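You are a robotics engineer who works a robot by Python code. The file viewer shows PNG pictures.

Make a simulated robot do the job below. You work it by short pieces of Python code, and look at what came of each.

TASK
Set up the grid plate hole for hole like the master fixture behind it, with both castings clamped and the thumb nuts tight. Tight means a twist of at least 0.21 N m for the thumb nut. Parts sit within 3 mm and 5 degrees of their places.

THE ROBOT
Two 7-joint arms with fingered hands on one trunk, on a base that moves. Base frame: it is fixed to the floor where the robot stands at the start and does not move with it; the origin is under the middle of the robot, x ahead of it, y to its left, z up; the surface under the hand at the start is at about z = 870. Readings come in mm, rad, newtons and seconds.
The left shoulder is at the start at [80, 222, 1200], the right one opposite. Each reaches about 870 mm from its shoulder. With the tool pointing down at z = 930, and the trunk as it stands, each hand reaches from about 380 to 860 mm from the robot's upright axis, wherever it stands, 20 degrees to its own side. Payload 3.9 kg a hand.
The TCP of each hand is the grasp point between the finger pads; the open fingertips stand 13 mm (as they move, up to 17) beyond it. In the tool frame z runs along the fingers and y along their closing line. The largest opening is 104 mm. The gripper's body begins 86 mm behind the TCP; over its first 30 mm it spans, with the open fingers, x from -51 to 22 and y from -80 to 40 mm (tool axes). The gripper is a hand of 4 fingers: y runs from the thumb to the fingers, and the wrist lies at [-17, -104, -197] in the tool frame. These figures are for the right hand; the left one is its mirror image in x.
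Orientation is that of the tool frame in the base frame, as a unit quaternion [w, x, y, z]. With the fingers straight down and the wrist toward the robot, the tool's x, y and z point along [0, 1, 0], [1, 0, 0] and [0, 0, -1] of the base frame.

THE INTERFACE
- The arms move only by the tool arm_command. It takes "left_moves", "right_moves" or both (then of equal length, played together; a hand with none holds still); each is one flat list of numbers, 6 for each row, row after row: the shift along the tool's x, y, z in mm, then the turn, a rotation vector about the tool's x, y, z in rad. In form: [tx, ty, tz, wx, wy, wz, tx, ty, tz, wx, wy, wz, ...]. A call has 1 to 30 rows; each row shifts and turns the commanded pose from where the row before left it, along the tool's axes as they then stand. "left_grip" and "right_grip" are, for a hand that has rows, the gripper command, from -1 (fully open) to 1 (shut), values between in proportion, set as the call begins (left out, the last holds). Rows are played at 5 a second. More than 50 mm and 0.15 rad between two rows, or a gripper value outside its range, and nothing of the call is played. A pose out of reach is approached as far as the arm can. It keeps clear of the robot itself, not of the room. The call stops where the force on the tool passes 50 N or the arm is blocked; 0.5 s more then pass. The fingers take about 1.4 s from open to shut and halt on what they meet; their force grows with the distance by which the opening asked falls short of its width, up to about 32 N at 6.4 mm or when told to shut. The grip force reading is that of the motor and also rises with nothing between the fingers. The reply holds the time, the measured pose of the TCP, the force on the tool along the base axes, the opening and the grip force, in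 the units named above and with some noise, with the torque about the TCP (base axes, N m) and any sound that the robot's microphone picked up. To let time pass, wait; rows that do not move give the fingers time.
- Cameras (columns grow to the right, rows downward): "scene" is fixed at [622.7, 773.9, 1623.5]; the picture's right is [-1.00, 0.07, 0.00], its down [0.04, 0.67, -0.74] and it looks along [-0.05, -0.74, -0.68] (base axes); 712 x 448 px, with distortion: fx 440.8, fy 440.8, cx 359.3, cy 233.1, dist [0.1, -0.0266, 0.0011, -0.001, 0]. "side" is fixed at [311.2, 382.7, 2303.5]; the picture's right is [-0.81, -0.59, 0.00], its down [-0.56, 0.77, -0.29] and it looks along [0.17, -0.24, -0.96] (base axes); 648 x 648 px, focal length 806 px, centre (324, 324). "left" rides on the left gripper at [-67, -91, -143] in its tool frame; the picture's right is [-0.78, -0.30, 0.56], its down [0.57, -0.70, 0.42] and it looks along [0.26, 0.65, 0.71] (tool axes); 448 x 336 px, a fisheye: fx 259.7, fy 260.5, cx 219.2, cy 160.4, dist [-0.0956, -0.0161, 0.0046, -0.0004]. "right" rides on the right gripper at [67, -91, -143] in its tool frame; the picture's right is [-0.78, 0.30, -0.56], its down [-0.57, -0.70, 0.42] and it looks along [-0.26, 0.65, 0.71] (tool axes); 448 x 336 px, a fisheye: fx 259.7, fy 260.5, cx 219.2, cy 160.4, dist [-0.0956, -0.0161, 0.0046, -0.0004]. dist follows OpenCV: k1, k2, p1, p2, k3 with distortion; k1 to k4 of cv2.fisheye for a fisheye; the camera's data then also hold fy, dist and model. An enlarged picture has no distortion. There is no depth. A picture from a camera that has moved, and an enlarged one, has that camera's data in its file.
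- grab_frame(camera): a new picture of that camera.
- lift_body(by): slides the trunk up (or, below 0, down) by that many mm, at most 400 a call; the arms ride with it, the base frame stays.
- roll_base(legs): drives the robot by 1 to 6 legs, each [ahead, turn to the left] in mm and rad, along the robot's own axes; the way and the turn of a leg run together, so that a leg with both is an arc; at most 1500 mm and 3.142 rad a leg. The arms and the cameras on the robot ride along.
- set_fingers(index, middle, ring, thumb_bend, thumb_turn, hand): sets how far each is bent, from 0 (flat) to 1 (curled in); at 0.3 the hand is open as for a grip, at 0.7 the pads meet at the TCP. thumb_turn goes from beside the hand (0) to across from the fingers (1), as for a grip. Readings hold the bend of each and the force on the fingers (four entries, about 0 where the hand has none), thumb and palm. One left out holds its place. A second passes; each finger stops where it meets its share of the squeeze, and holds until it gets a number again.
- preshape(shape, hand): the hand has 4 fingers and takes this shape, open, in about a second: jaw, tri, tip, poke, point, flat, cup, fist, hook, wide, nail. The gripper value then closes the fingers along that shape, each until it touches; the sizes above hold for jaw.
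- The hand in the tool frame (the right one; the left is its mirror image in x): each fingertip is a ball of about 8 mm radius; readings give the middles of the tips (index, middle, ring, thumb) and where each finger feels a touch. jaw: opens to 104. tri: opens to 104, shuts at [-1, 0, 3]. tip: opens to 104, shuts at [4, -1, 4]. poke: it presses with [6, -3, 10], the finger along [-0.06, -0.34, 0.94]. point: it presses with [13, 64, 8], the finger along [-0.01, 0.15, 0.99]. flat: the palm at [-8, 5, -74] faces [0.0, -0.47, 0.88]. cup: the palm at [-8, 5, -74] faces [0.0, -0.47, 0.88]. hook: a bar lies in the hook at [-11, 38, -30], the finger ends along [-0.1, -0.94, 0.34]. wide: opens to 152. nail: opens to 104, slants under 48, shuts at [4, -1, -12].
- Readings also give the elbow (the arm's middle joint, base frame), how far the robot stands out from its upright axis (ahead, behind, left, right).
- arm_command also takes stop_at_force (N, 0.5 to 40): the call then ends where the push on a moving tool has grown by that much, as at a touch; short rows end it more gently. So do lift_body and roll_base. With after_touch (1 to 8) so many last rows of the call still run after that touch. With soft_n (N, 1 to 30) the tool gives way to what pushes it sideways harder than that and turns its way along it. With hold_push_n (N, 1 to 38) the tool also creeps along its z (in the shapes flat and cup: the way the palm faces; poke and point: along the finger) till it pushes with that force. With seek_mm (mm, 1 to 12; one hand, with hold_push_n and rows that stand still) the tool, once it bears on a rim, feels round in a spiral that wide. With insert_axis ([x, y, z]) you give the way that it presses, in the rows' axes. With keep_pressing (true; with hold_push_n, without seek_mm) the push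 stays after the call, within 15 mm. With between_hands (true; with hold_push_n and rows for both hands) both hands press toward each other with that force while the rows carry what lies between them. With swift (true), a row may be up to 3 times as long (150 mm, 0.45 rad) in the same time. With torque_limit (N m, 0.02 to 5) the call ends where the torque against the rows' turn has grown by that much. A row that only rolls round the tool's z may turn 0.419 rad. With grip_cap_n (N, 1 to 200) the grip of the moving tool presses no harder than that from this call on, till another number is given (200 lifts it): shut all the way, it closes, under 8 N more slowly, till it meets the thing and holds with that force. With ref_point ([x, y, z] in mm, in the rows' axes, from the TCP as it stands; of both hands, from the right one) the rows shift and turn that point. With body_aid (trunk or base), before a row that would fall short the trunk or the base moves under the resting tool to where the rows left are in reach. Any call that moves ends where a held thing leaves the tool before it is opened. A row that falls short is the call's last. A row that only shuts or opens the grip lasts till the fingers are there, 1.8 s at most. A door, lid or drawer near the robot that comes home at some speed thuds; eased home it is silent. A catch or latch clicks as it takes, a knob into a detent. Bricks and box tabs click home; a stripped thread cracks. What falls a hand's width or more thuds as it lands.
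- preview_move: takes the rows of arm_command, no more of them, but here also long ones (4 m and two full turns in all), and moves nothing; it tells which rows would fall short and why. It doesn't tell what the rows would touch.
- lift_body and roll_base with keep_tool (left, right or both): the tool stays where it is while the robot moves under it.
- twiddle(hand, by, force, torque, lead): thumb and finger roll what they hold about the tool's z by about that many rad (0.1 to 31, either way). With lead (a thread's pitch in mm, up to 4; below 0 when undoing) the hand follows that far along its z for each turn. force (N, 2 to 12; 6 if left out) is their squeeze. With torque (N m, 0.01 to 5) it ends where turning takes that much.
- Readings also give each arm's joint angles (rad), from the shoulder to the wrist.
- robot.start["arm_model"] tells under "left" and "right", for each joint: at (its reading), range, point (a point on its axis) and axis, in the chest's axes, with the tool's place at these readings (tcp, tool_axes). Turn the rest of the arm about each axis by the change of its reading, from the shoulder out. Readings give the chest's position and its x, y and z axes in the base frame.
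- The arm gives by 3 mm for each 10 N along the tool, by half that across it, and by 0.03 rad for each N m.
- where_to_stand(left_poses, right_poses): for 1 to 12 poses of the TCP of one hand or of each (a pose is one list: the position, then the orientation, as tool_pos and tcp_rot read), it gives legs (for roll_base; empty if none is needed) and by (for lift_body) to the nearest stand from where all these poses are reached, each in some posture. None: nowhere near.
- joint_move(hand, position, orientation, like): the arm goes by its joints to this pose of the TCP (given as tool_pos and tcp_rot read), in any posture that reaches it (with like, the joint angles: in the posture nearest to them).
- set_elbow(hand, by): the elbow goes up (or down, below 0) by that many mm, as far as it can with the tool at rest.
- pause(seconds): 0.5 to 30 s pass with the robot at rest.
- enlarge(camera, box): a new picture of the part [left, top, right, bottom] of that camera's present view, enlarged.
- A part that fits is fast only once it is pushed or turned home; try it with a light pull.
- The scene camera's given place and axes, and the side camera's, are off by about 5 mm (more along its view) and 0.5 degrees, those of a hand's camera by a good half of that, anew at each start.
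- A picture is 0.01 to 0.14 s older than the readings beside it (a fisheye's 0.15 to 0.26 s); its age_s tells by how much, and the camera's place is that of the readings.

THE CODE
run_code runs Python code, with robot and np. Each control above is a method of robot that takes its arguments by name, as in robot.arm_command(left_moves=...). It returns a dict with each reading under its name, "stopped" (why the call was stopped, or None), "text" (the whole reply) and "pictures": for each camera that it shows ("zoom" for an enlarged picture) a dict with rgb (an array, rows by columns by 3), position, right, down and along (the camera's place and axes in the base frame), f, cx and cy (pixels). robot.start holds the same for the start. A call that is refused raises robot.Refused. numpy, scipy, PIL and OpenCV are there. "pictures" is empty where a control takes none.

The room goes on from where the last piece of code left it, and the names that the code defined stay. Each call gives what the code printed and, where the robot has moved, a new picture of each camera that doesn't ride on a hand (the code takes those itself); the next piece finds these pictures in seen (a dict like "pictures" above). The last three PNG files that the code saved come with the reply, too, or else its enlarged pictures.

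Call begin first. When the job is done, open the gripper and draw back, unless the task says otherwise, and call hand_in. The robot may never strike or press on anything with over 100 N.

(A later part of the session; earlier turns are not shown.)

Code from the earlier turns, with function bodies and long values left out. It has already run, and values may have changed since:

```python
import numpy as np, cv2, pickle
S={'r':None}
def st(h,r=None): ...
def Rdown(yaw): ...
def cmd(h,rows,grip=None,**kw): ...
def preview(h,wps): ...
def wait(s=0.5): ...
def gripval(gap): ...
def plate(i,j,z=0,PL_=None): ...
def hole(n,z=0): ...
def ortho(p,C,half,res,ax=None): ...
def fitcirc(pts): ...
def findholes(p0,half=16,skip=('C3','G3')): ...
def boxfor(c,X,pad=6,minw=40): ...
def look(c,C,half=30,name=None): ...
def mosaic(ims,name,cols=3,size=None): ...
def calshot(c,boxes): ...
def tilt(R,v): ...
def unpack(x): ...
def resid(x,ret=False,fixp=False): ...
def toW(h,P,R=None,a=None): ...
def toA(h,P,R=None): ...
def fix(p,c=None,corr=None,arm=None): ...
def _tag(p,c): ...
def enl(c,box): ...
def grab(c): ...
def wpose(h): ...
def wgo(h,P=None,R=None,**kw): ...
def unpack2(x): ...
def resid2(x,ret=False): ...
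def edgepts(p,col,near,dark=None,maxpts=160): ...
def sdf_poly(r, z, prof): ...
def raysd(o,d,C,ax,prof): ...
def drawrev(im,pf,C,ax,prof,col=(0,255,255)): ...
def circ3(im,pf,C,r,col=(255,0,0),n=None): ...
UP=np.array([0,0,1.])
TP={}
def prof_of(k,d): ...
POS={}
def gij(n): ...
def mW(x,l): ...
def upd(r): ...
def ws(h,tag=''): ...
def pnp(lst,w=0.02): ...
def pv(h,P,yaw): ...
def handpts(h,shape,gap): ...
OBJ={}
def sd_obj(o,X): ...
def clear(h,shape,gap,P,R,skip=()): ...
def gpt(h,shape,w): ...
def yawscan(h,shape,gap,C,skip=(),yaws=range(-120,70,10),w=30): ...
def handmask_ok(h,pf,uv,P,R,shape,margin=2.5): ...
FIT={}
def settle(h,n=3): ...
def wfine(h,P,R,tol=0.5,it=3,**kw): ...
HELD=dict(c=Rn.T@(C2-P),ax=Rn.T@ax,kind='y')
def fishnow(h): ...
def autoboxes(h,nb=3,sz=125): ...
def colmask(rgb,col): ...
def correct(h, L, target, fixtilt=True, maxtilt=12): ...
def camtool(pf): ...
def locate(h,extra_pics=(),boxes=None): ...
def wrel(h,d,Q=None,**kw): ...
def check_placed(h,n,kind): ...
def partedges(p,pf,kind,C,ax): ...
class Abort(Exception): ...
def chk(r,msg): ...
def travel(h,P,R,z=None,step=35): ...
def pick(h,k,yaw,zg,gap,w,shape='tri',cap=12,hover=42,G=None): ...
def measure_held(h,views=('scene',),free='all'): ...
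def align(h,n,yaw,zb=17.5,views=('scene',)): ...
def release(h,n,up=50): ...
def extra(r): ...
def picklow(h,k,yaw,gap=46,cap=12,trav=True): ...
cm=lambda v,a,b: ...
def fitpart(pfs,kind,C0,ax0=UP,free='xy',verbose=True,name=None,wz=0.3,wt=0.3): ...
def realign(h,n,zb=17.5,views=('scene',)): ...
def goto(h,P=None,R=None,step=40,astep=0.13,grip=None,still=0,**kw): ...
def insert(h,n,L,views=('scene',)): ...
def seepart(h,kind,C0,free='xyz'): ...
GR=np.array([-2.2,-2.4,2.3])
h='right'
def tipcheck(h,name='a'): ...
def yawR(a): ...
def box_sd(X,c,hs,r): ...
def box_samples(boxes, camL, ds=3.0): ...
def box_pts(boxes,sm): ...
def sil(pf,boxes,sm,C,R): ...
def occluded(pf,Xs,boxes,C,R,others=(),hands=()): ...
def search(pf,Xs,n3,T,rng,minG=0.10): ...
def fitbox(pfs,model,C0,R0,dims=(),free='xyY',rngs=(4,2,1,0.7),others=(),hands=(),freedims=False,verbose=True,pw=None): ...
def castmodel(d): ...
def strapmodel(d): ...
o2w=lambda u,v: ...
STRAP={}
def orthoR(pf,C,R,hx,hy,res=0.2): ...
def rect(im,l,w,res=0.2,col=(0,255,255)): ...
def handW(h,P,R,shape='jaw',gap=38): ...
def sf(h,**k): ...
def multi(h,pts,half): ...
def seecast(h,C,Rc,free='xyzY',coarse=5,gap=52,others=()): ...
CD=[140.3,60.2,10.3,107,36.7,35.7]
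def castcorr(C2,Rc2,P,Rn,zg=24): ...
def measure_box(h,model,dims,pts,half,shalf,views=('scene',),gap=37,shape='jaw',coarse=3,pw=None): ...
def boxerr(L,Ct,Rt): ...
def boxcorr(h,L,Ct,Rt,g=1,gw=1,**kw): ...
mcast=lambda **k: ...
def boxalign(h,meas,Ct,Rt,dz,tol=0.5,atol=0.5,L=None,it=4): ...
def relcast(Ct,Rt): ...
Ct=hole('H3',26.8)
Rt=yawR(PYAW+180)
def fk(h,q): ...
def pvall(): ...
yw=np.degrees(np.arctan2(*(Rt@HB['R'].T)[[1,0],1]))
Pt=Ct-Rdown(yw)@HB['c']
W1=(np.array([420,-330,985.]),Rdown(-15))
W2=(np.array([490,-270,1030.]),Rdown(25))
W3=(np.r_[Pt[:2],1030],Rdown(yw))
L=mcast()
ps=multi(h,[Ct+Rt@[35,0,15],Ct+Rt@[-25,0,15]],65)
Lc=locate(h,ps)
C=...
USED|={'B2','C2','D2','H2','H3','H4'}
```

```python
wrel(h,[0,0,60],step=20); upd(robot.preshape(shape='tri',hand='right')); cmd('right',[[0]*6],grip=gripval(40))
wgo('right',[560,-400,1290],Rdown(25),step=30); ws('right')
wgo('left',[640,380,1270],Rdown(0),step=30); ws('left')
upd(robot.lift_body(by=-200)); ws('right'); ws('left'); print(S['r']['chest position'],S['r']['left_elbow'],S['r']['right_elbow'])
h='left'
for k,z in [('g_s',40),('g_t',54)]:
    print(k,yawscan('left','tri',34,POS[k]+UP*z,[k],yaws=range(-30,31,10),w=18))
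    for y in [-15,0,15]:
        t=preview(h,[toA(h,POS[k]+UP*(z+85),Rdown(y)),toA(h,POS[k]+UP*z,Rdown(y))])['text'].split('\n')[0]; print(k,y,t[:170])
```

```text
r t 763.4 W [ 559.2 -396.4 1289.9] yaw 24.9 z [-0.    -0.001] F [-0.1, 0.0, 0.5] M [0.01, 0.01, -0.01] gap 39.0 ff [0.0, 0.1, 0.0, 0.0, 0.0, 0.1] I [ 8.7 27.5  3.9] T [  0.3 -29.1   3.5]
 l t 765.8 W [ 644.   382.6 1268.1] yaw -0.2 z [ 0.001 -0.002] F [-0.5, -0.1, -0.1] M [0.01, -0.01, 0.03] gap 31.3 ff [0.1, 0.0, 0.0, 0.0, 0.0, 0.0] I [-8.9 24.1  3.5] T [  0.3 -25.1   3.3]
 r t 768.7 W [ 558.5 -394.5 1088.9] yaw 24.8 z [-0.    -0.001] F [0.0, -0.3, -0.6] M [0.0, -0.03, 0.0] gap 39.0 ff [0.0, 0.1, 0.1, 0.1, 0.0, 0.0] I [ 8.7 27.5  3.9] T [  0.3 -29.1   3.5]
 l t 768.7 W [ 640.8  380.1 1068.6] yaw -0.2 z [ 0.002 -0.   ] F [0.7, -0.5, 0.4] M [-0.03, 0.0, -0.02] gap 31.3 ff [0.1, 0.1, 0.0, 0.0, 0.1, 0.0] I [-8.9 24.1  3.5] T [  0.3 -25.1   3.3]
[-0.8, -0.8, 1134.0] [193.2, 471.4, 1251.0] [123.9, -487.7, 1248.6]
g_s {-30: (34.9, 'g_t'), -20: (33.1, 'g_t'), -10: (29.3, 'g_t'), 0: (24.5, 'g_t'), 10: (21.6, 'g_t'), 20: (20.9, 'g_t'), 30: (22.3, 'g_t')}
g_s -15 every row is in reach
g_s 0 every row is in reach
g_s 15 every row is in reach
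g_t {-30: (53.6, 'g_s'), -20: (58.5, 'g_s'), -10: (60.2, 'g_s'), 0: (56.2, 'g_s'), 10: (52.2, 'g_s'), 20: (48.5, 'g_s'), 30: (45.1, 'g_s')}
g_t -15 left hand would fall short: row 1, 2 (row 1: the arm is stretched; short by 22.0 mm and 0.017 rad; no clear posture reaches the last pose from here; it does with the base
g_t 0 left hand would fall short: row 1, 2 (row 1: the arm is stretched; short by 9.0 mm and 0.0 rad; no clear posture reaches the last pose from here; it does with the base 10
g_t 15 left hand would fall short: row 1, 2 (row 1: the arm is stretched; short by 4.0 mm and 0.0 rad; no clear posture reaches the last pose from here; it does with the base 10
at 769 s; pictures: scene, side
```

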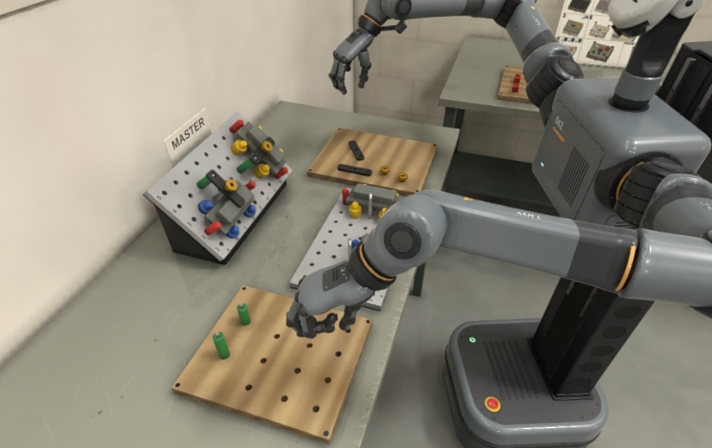

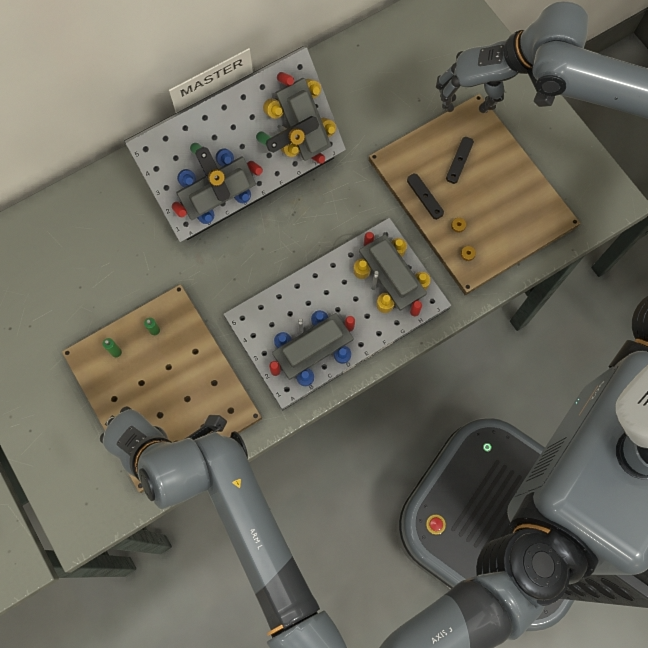

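```python
src=open('lib12.py').read(); a=src.index('def pick('); b=src.index('def measure_held'); s=src[a:b]
s=s.replace("hover=42,G=None):","hover=42,G=None,lean=0):").replace("R=Rdown(yaw);","R=tilt(Rdown(yaw),[-lean,0,0]);").replace("C,ax=fitpart([pf],kind,P+Rn2@G-UP*zg,free='all')","C,ax=fitpart([pf],kind,P+Rn2@G-UP*zg,free='all')"); exec(s)
a=src.index('def align('); b=src.index('def realign'); s=src[a:b].replace("R=Rdown(yaw);","R=Rdown(yaw); w=np.cross(R@HELD['ax'],UP); R=rv(w)@R if np.linalg.norm(w)>0.06 else R;"); exec(s)
pick('left','g_s',-10,38,33,18,cap=12,hover=42,G=GR)
print(pv('left',hole('C4',41),-82))
```

```text
clear (29.0, 'g_t')
  fit gs C [810.08 212.45 869.7 ] tilt [0. 0.] inl [(183, 235)] med 0.05
  d [ -1.969  -0.691 -43.227]
  fit gs C [812.76 210.8  869.7 ] tilt [0. 0.] inl [(133, 231)] med 0.06
  d [ 0.983  1.617 -2.163]
shut l t 779.8 W [813.4 214.6 909.3] yaw -10.0 z [0.004 0.   ] F [0.38, 0.15, 0.21] M [0.02, 0.02, 0.0] gap 8.9 ff [6.2, 3.1, 0.0, 0.0, 7.7, 0.1] I [-8.3 13.7  4.3] T [ -0.4 -15.7   2.5]
  fit gs C [812.34 211.34 868.56] tilt [-0.1 -1.5] inl [(142, 234)] med 0.07
  in tool [-4.604 -2.089  3.408] G [-2.2 -2.4  2.3]
lift l t 781.9 W [813.8 215.  927.9] yaw -10.0 z [0.003 0.002] F [0.2, -0.5, -2.4] M [-0.01, -0.02, -0.01] gap 9.5 ff [8.7, 3.6, 0.0, 0.1, 11.0, 0.0] I [-8.3 13.7  4.3] T [  0.8 -15.2   2.9]
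up l t 783.4 W [813.1 214.7 972.5] yaw -10.0 z [ 0.003 -0.001] F [-0.14, 0.16, -1.18] M [-0.01, -0.01, 0.01] gap 9.1 ff [9.0, 3.2, 0.1, 0.0, 10.8, 0.0] I [-8.3 13.7  4.3] T [  0.2 -16.2   2.9]
  fit gs C [809.61 211.07 934.48] tilt [ 0.1 -1.5] inl [(140, 228)] med 0.03
  held [-4.092 -2.683 40.455] [-0.025  0.01  -1.   ]
every row is in reach
at 783 s; pictures: scene, side, a.png
```

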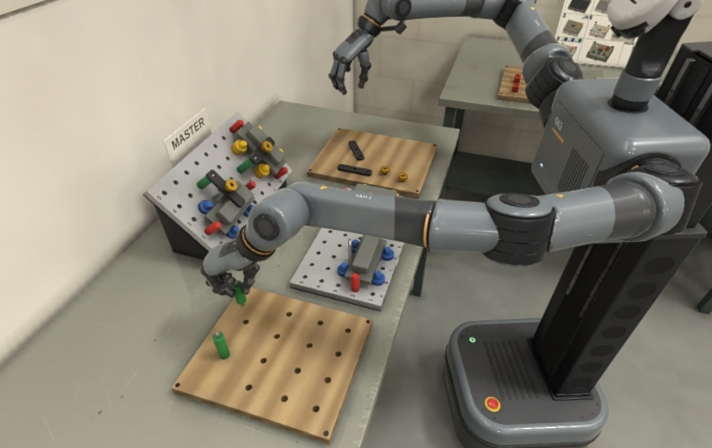

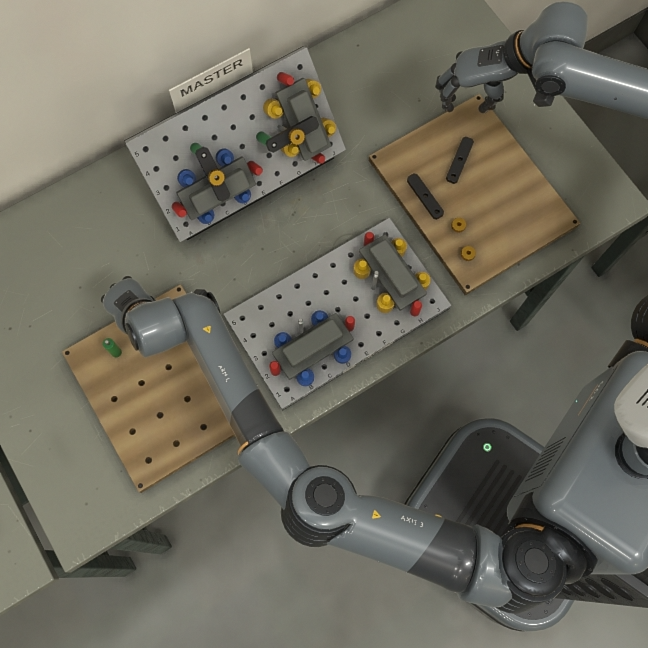

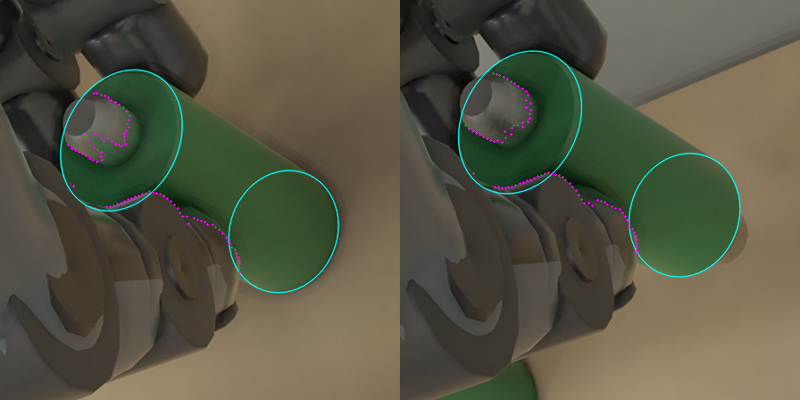

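```python
ZS=1040
L=align('left','C4',-82,zb=18.5); print(S['r']['left_elbow']); L=insert('left','C4',L); release('left','C4',up=55)
```

```text
clear (21.6, 'studC3')
hover l t 792.2 W [632.3  36.2 936.4] yaw -81.9 z [-0.002 -0.004] F [0.14, -0.08, -1.02] M [0.01, -0.03, 0.03] gap 6.7 ff [10.0, 2.9, 0.1, 0.0, 11.2, 0.0] I [-8.3 13.7  4.3] T [  0.2 -16.2   2.9]
  locate n 17 rms 0.046 dTCP [ 1.5 -1.3 -0.9] drot [ 0.45  0.34 -0.18]
  fit gs C [627.85  34.61 893.63] tilt [0.5 0.8] inl [(141, 240)] med 0.02
  in tool [-5.108 -1.449 41.291] [ 0.003 -0.016 -1.   ]
  e [ 0.567  4.141 -4.852] tilt 0.9
  locate n 17 rms 0.043 dTCP [ 0.8 -1.2 -0.9] drot [ 0.41  0.3  -0.09]
  fit gs C [629.27  39.59 889.62] tilt [0.4 0.8] inl [(140, 239)] med 0.02
  in tool [-5.097 -1.482 41.322] [ 0.003 -0.015 -1.   ]
  e [-0.856 -0.84  -0.842] tilt 0.9
  locate n 17 rms 0.042 dTCP [ 1.5 -1.7  0.2] drot [0.33 0.21 0.03]
  fit gs C [628.55  39.26 889.57] tilt [0.5 0.7] inl [(140, 243)] med 0.02
  in tool [-4.951 -1.228 41.639] [ 0.003 -0.015 -1.   ]
  e [-0.133 -0.511 -0.792] tilt 0.9
[346.7, 354.2, 1167.5]
STOPPED stopped in row 19 (left hand): the force on the tool changed by as muc
in l t 799.6 W [632.6  39.6 912.3] yaw -81.9 z [-0.002 -0.004] F [0.07, 0.24, -0.83] M [0.02, 0.01, 0.0] gap 6.6 ff [10.1, 3.4, 0.0, 0.0, 11.3, 0.0] I [-8.3 13.7  4.3] T [  0.2 -16.2   2.9]
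  locate n 16 rms 0.049 dTCP [ 0.9 -1.1 -0.8] drot [ 0.41  0.23 -0.04]
  fit gs C [629.09  38.24 869.85] tilt [-0.6  0.6] inl [(139, 243)] med 0.04
  in tool [-4.098 -1.172 41.662] [-0.015 -0.017 -1.   ]
  seat [ 0.672 -0.514 -0.425]
open l t 801.2 W [632.8  39.5 912.1] yaw -81.9 z [-0.002 -0.004] F [0.11, 0.22, -0.23] M [-0.01, -0.01, 0.01] gap 31.5 ff [0.1, 0.0, 0.1, 0.0, 0.1, 0.0] I [-8.5 24.8  4.2] T [ -0.8 -25.3   3.7]
  locate n 20 rms 0.041 dTCP [ 0.9 -1.4 -0.6] drot [ 0.41  0.38 -0.13]
  fit gs C [628.9   38.36 870.17] tilt [-0.4  0.3] inl [(242, 243)] med 0.03
  placed C4 [ 0.48 -0.39 -0.11]
at 804 s; pictures: scene, side, b.png, c.png
```

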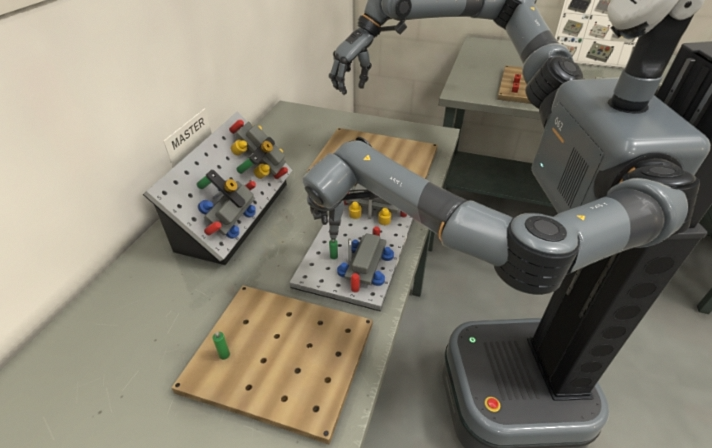

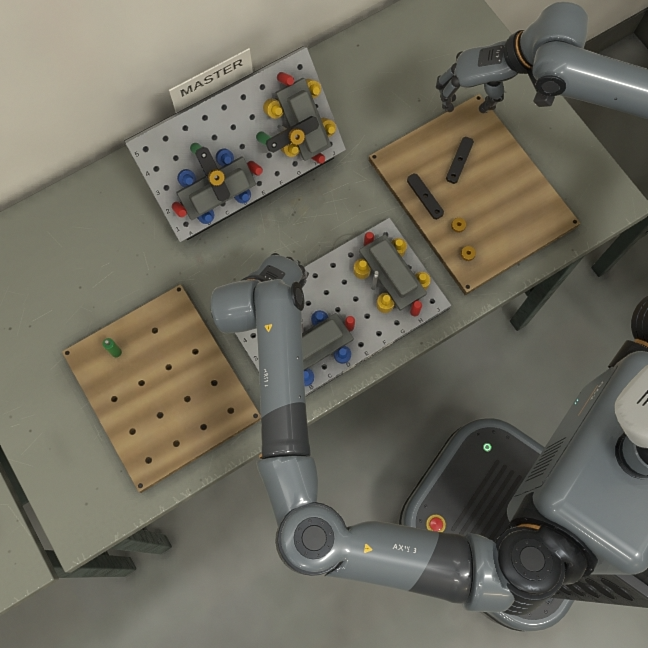

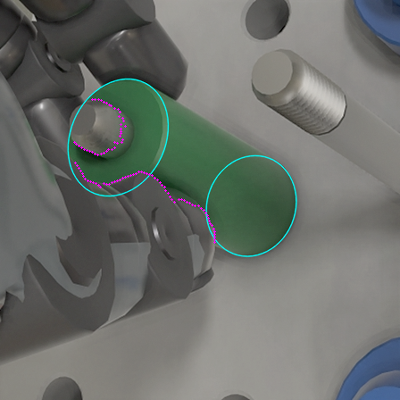

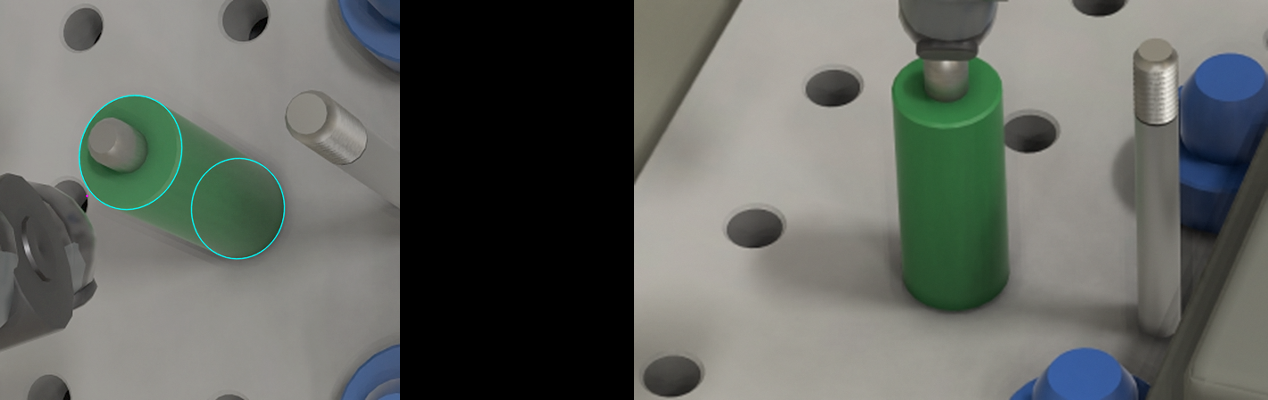

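```python
travel('left',np.array([700,200,0.]),Rdown(10))
Rl=tilt(Rdown(12),[-6,0,0]); Pg=POS['g_t']+UP*50-Rl@GR
t=preview(h,[toA(h,np.r_[Pg[:2]+[5,0],1040],Rl),toA(h,Pg+[5,0,0],Rl)])['text'].split('\n')[0]; print(t)
if 'every row' in t: pick('left','g_t',12,50,33,18,cap=12,hover=45,G=GR,lean=6)
```

```text
every row is in reach
clear (99, None)
  fit gt C [841.7  284.25 869.7 ] tilt [0. 0.] inl [(156, 238)] med 0.09
  d [  1.926  -0.162 -44.281]
  fit gt C [839.98 283.15 869.7 ] tilt [0. 0.] inl [(136, 223)] med 0.08
  d [-0.493 -0.897 -3.306]
shut l t 819.6 W [842.9 287.3 922.6] yaw 11.9 z [0.102 0.022] F [-0.48, -0.48, -0.1] M [0.0, 0.03, -0.03] gap 7.6 ff [8.5, 4.8, 0.0, 0.0, 13.3, 0.0] I [-7.9 14.3  5.4] T [  1.2 -14.3   3.4]
  fit gt C [843.55 285.3  866.26] tilt [ 0.9 -0.2] inl [(119, 241)] med 0.05
  in tool [-0.945  0.614  6.235] G [-2.2 -2.4  2.3]
lift l t 821.7 W [842.3 288.7 941.2] yaw 11.9 z [0.105 0.023] F [-0.2, 0.2, -0.9] M [0.05, 0.02, -0.03] gap 7.6 ff [8.6, 5.1, 0.0, 0.0, 12.8, 0.0] I [-7.9 14.3  5.4] T [  1.2 -14.3   3.4]
up l t 823.2 W [843.3 287.  986.4] yaw 11.8 z [0.1   0.024] F [-0.32, 0.09, -1.29] M [0.02, -0.01, -0.01] gap 7.6 ff [8.8, 4.6, 0.1, 0.1, 12.6, 0.0] I [-7.9 14.3  5.4] T [ -0.4 -13.5   3.1]
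  fit gt C [843.33 286.3  932.07] tilt [-0.6 -1.8] inl [(127, 223)] med 0.03
  held [-0.671 -5.448 53.77 ] [-0.028  0.088 -0.996]
at 823 s; pictures: scene, side, a.png
```

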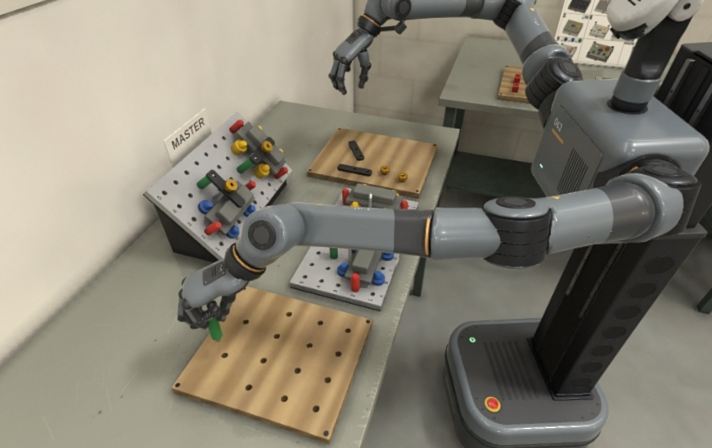

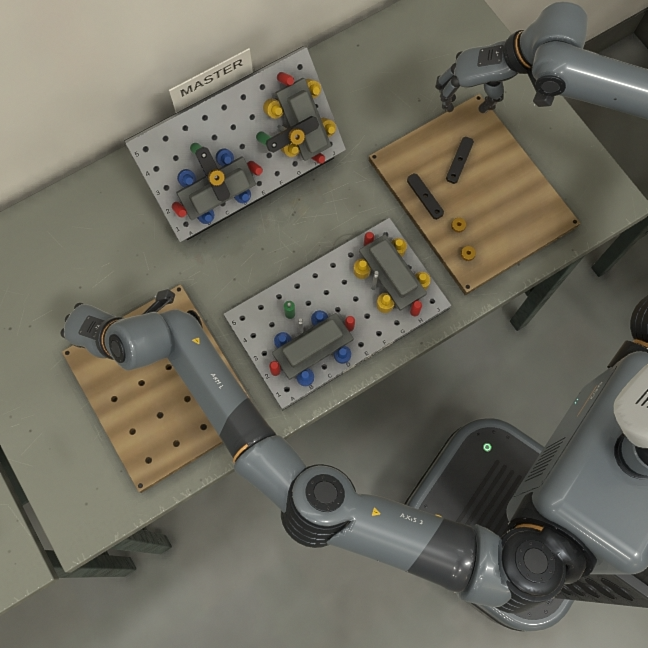

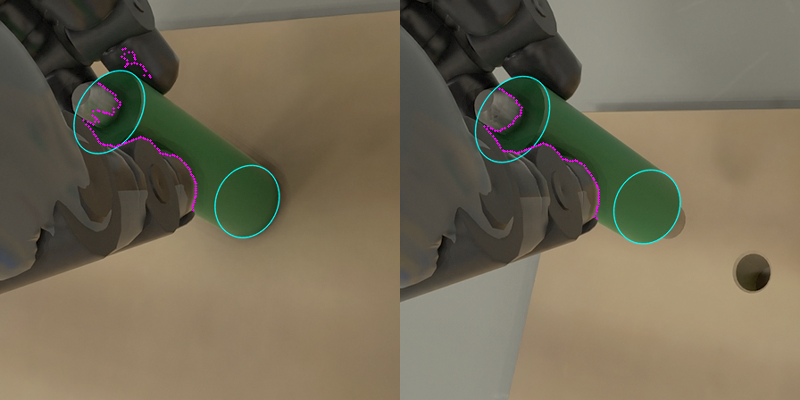

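```python
ZS=1050
wgo(h,[780,260,1030]); 
Rr=tilt(Rdown(-15),[-5,0,0]); Pt=hole('F3',0)-Rr@HELD['c']
t=preview(h,[toA(h,np.r_[Pt[:2],1050],Rr),toA(h,Pt,Rr)])['text'].split('\n')[0]; print(t)
if 'every row' in t:
    L=align('left','F3',-15,zb=18.5); print(S['r']['left_elbow']); L=insert('left','F3',L); release('left','F3',up=55)
```

```text
every row is in reach
clear (24.2, 'G4')
hover l t 832.7 W [547.7 -57.6 949.9] yaw -15.0 z [ 0.082 -0.052] F [0.21, -0.34, -1.9] M [0.02, 0.03, -0.03] gap 7.8 ff [8.8, 4.5, 0.0, 0.0, 11.7, 0.0] I [-7.3 13.7  4.6] T [  0.9 -14.    3.5]
  locate n 11 rms 0.122 dTCP [ 0.9  0.8 -1.1] drot [-0.07  0.11  0.04]
  fit gt C [548.64 -58.89 894.09] tilt [-0.4  0.6] inl [(122, 230), (149, 239)] med 0.06
  in tool [-0.572 -4.621 53.63 ] [-0.024  0.084 -0.996]
  e [-2.274  1.368 -5.309] tilt 0.7
  locate n 11 rms 0.144 dTCP [ 0.5  1.  -2.3] drot [-0.08  0.1  -0.15]
  fit gt C [546.86 -57.84 888.76] tilt [-0.5  0.6] inl [(121, 228), (149, 236)] med 0.05
  in tool [-0.657 -4.756 53.349] [-0.026  0.081 -0.996]
  e [-0.493  0.317  0.015] tilt 0.8
[351.6, 324.6, 1223.2]
STOPPED stopped in row 18 (left hand): the force on the tool changed by as muc
in l t 838.8 W [544.1 -54.8 926.7] yaw -15.0 z [ 0.082 -0.052] F [0.06, -0.05, 0.34] M [-0.01, 0.01, -0.01] gap 7.8 ff [9.2, 4.7, 0.0, 0.0, 11.9, 0.0] I [-7.3 13.7  4.6] T [ -0.4 -14.5   2.8]
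  locate n 9 rms 0.046 dTCP [ 0.5  1.1 -0.9] drot [-0.13  0.06 -0.03]
  fit gt C [546.32 -57.49 871.49] tilt [-0.8  0. ] inl [(124, 226), (148, 233)] med 0.08
  in tool [-0.136 -4.57  53.299] [-0.036  0.078 -0.996]
  seat [-0.053  0.028  1.216]
open l t 840.4 W [544.  -54.9 926.6] yaw -15.0 z [ 0.082 -0.052] F [0.03, -0.24, 0.34] M [0.01, 0.0, 0.0] gap 33.7 ff [0.0, 0.0, 0.0, 0.0, 0.0, 0.0] I [-9.1 24.4  4.2] T [ -0.7 -24.7   2.6]
  locate n 13 rms 0.098 dTCP [-0.2  1.6 -1.4] drot [-0.09  0.2  -0.1 ]
  fit gt C [546.82 -57.36 869.85] tilt [-0.1 -0.1] inl [(165, 245)] med 0.04
  placed F3 [ 0.44  0.16 -0.43]
at 844 s; pictures: scene, side, b.png, c.png
```

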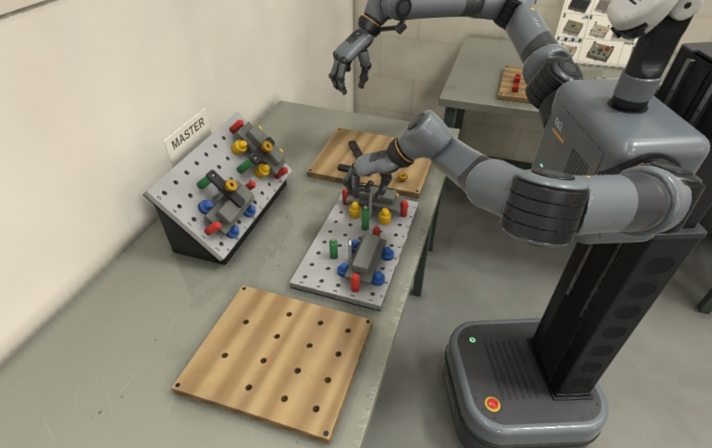

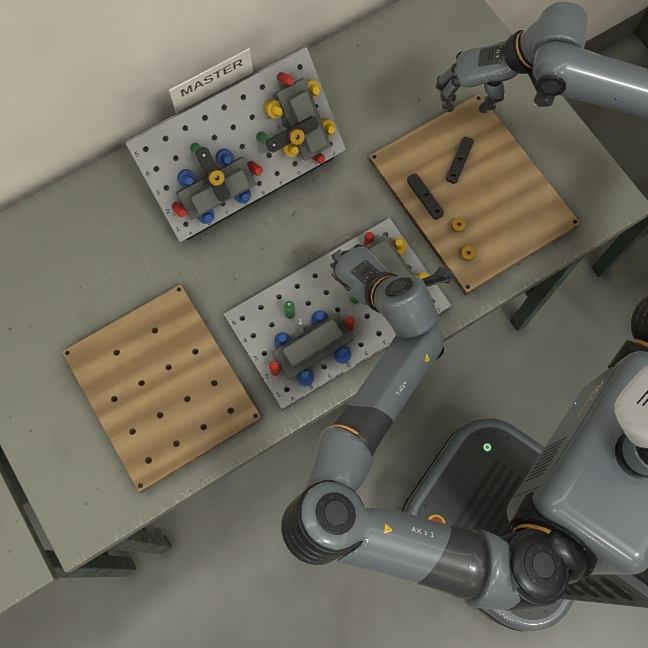

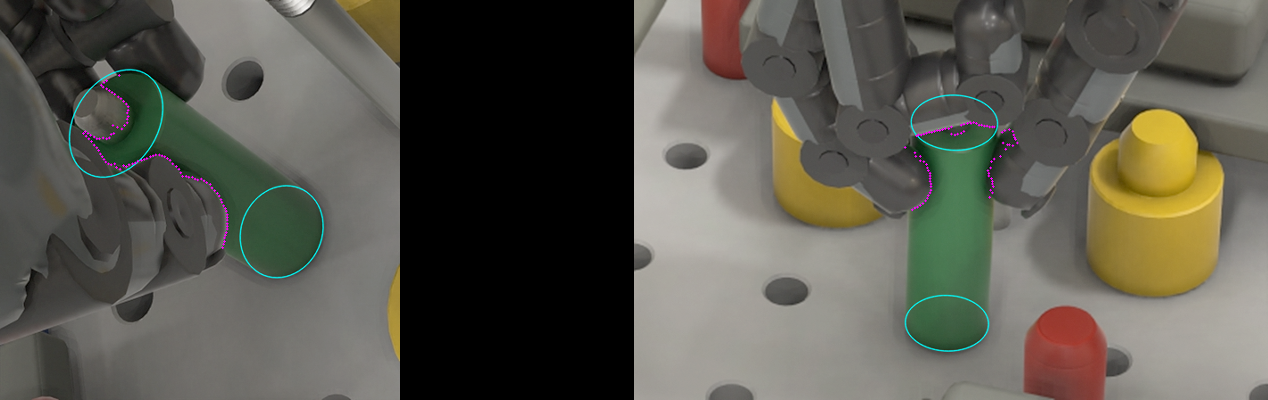

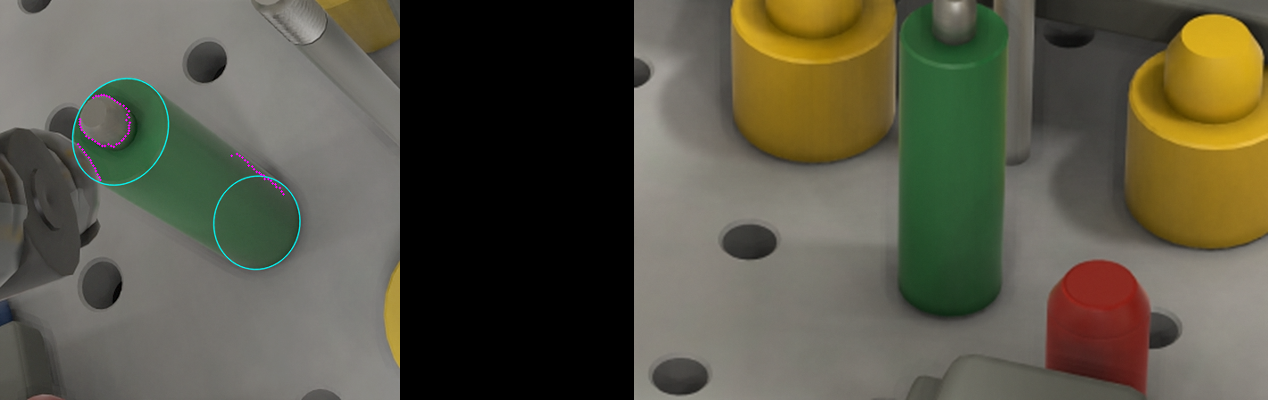

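```python
import glob,os
fs=sorted(glob.glob('/workdir/runs/start0/lib*.py'))
print([(os.path.basename(f),os.path.getsize(f)) for f in fs])
```

```text
[('lib.py', 2233), ('lib10.py', 788), ('lib11.py', 1020), ('lib12.py', 4641), ('lib13.py', 1854), ('lib14.py', 2022), ('lib15.py', 944), ('lib16.py', 595), ('lib17.py', 6543), ('lib18.py', 434), ('lib19.py', 1066), ('lib2.py', 2187), ('lib3.py', 3459), ('lib4.py', 1263), ('lib5.py', 2485), ('lib6.py', 2013), ('lib7.py', 1999), ('lib8.py', 2515), ('lib9.py', 1533)]
at 844 s; pictures: none, as the robot has not moved
```

```python
import inspect
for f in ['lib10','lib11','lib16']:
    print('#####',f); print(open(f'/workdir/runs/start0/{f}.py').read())
s=open('/workdir/runs/start0/lib2.py').read(); print(s[:1500])
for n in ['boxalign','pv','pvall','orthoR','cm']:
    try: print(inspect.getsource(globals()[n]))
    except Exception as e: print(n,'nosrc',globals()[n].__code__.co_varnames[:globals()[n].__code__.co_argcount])
ws('left'); ws('right')
mosaic([grab('scene'),grab('side')],'a',2,600)
```

```text
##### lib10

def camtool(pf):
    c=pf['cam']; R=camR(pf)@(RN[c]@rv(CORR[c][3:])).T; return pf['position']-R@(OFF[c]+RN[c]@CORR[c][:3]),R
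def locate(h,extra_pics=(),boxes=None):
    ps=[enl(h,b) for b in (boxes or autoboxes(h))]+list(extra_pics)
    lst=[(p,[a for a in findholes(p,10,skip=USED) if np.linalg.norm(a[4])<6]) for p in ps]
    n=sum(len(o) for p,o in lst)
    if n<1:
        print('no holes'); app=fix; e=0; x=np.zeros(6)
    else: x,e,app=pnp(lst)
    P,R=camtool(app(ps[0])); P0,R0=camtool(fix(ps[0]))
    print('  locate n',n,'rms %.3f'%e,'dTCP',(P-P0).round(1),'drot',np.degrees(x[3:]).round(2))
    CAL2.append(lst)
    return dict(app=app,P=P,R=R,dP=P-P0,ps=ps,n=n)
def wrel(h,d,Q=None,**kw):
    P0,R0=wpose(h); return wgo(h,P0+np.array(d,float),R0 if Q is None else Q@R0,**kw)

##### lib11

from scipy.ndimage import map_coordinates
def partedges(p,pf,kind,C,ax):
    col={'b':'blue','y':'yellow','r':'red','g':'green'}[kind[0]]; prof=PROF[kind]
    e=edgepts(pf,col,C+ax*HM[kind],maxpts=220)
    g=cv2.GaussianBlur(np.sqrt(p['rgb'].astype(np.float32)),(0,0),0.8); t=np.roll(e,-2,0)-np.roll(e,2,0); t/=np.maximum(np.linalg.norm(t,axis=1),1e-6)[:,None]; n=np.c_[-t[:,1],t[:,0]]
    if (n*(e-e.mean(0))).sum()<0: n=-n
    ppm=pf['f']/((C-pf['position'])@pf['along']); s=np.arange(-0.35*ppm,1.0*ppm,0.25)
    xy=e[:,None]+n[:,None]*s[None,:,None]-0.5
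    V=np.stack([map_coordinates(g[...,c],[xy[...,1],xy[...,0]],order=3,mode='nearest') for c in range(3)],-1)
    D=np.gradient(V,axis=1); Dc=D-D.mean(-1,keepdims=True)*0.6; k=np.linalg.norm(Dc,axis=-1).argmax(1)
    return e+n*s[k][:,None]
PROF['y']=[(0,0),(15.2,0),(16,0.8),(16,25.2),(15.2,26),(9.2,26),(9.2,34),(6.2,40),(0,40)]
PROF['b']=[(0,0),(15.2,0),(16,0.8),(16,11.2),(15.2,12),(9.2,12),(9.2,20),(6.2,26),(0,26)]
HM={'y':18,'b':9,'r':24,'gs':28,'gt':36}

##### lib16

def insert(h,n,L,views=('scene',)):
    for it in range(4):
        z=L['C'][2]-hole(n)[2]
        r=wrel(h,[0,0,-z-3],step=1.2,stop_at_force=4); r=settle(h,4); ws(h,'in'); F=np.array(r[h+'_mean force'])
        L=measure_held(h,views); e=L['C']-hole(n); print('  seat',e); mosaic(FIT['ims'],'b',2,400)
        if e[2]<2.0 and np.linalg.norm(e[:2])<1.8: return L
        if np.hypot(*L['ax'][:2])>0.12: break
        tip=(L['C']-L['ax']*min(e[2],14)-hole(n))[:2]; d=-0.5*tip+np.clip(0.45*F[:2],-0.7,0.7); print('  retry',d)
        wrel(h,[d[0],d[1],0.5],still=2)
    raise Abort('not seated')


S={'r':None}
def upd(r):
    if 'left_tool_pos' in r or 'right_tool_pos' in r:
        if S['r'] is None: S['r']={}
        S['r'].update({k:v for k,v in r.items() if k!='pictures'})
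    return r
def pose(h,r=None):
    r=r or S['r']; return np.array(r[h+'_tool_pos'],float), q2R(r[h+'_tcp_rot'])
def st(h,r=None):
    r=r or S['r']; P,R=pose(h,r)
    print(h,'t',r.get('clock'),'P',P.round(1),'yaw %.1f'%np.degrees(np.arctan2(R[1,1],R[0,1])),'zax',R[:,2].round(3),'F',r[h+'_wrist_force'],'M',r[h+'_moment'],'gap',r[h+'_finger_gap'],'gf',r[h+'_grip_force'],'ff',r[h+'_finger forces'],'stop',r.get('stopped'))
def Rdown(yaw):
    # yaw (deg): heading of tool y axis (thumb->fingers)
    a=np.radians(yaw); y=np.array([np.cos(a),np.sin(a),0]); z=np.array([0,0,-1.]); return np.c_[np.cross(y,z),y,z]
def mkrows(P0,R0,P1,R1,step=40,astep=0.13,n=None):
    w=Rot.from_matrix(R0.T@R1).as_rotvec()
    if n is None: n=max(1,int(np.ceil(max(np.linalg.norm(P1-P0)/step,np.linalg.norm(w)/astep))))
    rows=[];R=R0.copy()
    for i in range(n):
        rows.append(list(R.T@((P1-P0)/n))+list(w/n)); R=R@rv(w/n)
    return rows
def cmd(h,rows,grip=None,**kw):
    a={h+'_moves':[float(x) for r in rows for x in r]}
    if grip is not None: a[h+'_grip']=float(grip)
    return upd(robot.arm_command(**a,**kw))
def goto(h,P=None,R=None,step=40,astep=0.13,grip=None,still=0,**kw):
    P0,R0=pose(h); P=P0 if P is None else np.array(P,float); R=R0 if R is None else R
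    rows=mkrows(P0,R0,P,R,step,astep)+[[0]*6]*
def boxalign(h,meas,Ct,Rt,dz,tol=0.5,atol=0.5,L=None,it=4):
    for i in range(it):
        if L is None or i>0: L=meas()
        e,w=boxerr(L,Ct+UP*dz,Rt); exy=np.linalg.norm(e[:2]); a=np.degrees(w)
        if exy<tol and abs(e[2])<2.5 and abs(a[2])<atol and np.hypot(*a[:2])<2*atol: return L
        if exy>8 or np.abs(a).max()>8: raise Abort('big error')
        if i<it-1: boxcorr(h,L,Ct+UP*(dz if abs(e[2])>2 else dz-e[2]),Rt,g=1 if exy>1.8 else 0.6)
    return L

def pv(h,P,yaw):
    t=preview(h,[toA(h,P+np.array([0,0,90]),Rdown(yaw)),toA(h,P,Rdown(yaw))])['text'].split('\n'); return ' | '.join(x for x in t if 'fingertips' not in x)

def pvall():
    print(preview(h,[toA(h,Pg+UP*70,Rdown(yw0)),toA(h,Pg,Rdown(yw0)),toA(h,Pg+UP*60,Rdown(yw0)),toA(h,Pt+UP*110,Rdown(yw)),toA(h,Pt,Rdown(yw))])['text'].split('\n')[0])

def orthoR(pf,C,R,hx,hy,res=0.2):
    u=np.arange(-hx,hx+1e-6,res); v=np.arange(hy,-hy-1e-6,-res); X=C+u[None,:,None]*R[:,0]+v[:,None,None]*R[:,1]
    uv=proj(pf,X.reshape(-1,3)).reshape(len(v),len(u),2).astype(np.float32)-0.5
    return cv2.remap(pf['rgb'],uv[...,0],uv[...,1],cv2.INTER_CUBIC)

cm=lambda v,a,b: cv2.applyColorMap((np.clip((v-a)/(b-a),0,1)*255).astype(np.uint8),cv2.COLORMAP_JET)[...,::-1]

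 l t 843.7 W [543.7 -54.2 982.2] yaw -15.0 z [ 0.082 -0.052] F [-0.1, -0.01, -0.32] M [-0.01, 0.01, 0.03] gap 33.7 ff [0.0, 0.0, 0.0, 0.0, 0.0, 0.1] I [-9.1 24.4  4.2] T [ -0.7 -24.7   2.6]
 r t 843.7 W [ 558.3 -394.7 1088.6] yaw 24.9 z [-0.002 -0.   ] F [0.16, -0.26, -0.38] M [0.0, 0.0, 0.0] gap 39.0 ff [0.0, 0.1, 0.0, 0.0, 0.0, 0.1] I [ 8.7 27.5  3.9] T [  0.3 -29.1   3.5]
at 844 s; pictures: a.png
```

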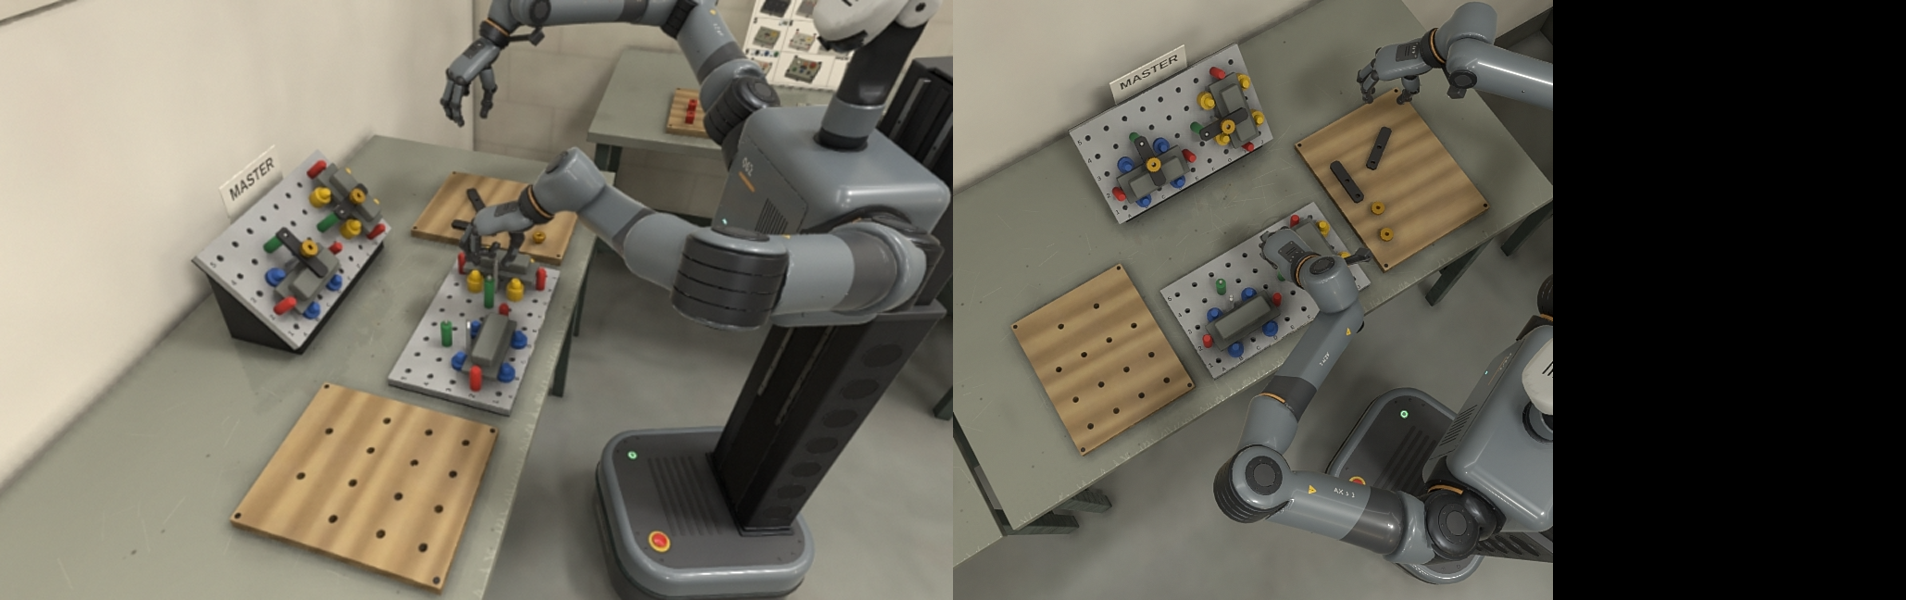

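```python
h='left'
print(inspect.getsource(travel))
chk(wrel(h,[0,0,75],step=12,stop_at_force=6),'up'); ws(h)
print(preview(h,[toA(h,np.array([600,440,1057.]),Rdown(0)),toA(h,np.array([600,440,1040.]),Rdown(0))])['text'].split('\n')[0])
chk(wgo(h,np.array([600,440,1050.]),Rdown(0),step=35),'park'); ws(h)
mosaic([look('scene',hole('E3',20),210),look('side',hole('E3',20),210)],'a',2,700)
```

```text
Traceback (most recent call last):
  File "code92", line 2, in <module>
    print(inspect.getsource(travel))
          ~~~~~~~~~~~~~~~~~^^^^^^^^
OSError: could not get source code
at 844 s; pictures: none, as the robot has not moved
```

```python
h='left'
chk(wrel(h,[0,0,75],step=12,stop_at_force=6),'up'); ws(h)
print(preview(h,[toA(h,np.array([600,440,1050.]),Rdown(0))])['text'].split('\n')[0])
chk(wgo(h,np.array([600,440,1050.]),Rdown(0),step=35),'park'); ws(h)
mosaic([look('scene',hole('E3',20),210),look('side',hole('E3',20),210)],'a',2,700)
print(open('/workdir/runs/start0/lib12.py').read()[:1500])
```

```text
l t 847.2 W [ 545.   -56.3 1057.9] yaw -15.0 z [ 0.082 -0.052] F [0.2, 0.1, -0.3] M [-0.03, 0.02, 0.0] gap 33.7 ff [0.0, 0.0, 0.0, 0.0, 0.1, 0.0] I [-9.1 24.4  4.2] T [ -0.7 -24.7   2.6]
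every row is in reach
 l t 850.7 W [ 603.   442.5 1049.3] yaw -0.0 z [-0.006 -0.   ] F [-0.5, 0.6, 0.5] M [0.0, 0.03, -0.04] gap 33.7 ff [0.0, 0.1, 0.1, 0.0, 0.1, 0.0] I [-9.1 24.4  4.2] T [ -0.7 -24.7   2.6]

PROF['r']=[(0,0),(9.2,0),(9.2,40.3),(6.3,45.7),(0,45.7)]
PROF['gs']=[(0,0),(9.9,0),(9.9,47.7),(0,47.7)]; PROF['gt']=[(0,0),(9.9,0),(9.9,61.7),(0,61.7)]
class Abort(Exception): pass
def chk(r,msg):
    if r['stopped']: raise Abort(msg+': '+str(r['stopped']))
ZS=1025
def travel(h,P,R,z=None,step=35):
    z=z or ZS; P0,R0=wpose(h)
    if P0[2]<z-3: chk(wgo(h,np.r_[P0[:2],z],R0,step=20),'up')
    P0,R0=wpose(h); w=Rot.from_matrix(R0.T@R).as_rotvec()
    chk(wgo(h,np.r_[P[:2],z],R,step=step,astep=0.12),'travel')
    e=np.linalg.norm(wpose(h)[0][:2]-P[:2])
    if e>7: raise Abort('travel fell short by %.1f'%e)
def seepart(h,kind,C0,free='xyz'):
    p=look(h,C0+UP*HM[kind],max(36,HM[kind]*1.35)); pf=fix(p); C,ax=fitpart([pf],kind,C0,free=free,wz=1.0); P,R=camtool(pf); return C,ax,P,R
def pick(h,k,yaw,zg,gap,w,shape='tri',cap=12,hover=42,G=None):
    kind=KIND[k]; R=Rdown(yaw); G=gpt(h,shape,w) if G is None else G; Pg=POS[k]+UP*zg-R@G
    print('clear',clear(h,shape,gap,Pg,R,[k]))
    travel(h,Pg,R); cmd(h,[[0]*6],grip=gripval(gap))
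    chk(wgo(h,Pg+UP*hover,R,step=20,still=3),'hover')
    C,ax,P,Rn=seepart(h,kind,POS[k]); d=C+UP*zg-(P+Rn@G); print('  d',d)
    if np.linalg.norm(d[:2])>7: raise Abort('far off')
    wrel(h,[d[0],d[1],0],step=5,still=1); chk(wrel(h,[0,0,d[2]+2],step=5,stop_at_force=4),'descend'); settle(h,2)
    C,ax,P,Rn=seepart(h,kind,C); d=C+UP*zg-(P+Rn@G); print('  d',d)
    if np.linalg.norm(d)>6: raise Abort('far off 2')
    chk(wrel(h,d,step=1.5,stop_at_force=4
at 851 s; pictures: scene, side
```

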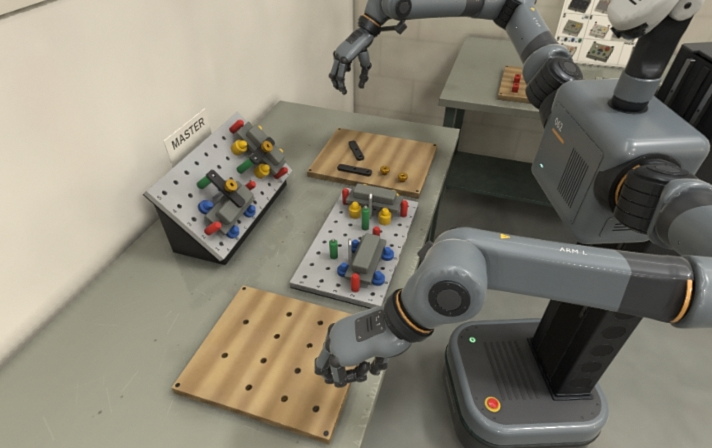

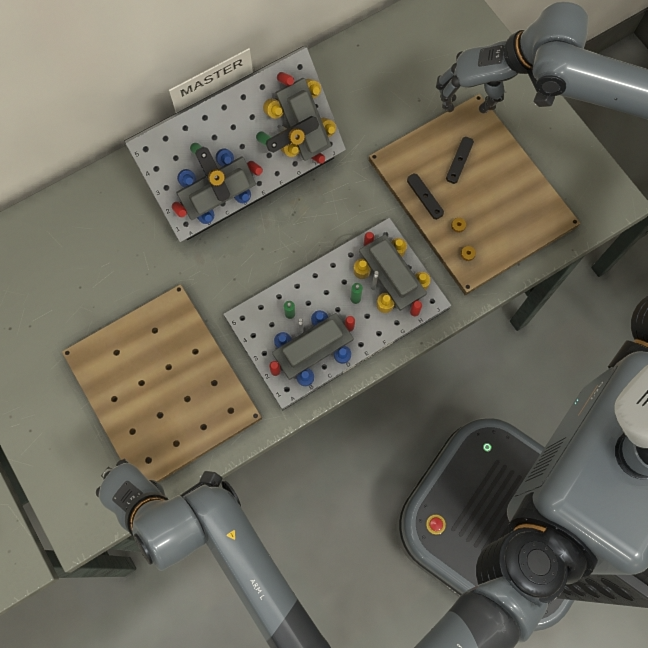

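```python
h='right'
ims=[look('side',STRAP['s1'][0],70),look('side',STRAP['s2'][0],70),look('side',(TP['n1']+TP['n2'])/2,60),look('scene',STRAP['s1'][0],70),look('scene',hole('C3',40),70),look('scene',hole('G3',50),70)]
mosaic(ims,'a',3,480)
print(STRAP,TP['n1'],TP['n2'])
for n in ['C3','C4','C2','G3','F3','H3']: print(n,hole(n))
print(OBJ.keys())
print(S['r']['right_joint angles'],S['r']['chest position'])
print(robot.start['arm_model']['right'])
```

```text
{'s1': (array([ 558.012, -309.486,  870.3  ]), array([[ 0.924,  0.382,  0.   ],
       [-0.382,  0.924,  0.   ],
       [ 0.   ,  0.   ,  1.   ]])), 's2': (array([ 546.703, -415.307,  870.3  ]), array([[ 0.227,  0.974,  0.   ],
       [-0.974,  0.227,  0.   ],
       [ 0.   ,  0.   ,  1.   ]]))} [ 470.795 -291.55   890.649] [ 424.133 -252.795  890.832]
C3 [591.329  53.74  870.279]
C4 [628.415  38.754 870.279]
C2 [554.242  68.726 870.279]
G3 [531.385 -94.607 870.279]
F3 [546.371 -57.52  870.279]
H3 [ 516.399 -131.694  870.279]
dict_keys(['studC3', 'studG3', 'J2', 'J4', 'G4', 'G2', 'D3', 'B3', 'D1', 'B1', 'H1', 'H5', 'E2', 'A2', 'cast1a', 'cast1b', 'cast2a', 'cast2b', 'C4', 'F3'])
[1.861, 1.855, -1.651, 1.874, 1.963, -1.025, -0.077] [0.1, -0.7, 1131.0]
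{'at': [1.16518, 1.32401, -0.46984, 2.03488, -1.77832, 1.70449, -2.25217], 'range': [[-1.15192, 2.96706], [-0.40143, 2.56563], [-2.56563, 2.56563], [0.03491, 2.51327], [-2.86234, 2.86234], [-2.00713, 2.00713], [-3.00197, 3.00197]], 'point': [[69.8, -153.6, 0.1], [88.7, -219.4, 12.0], [130.1, -295.5, 16.9], [247.9, -460.3, 45.2], [315.7, -394.1, 106.9], [374.4, -177.0, 189.9], [407.5, -176.9, 145.9]], 'axis': [[0.0, -0.9554, 0.2955], [-0.3944, -0.2715, -0.8779], [0.4778, -0.8766, 0.0565], [-0.5214, -0.2313, 0.8214], [0.4183, 0.7697, 0.4822], [-0.6203, 0.6299, -0.4674], [0.6019, 0.0002, -0.7986]], 'slides': [False, False, False, False, False, False, False], 'tcp': [478.9, -160.1, -6.7], 'tool_axes': [[0.0, 1.0, 0.0002], [1.0, 0.0, 0.0001], [0.0001, 0.0002, -1.0]]}
at 851 s; pictures: none, as the robot has not moved
```

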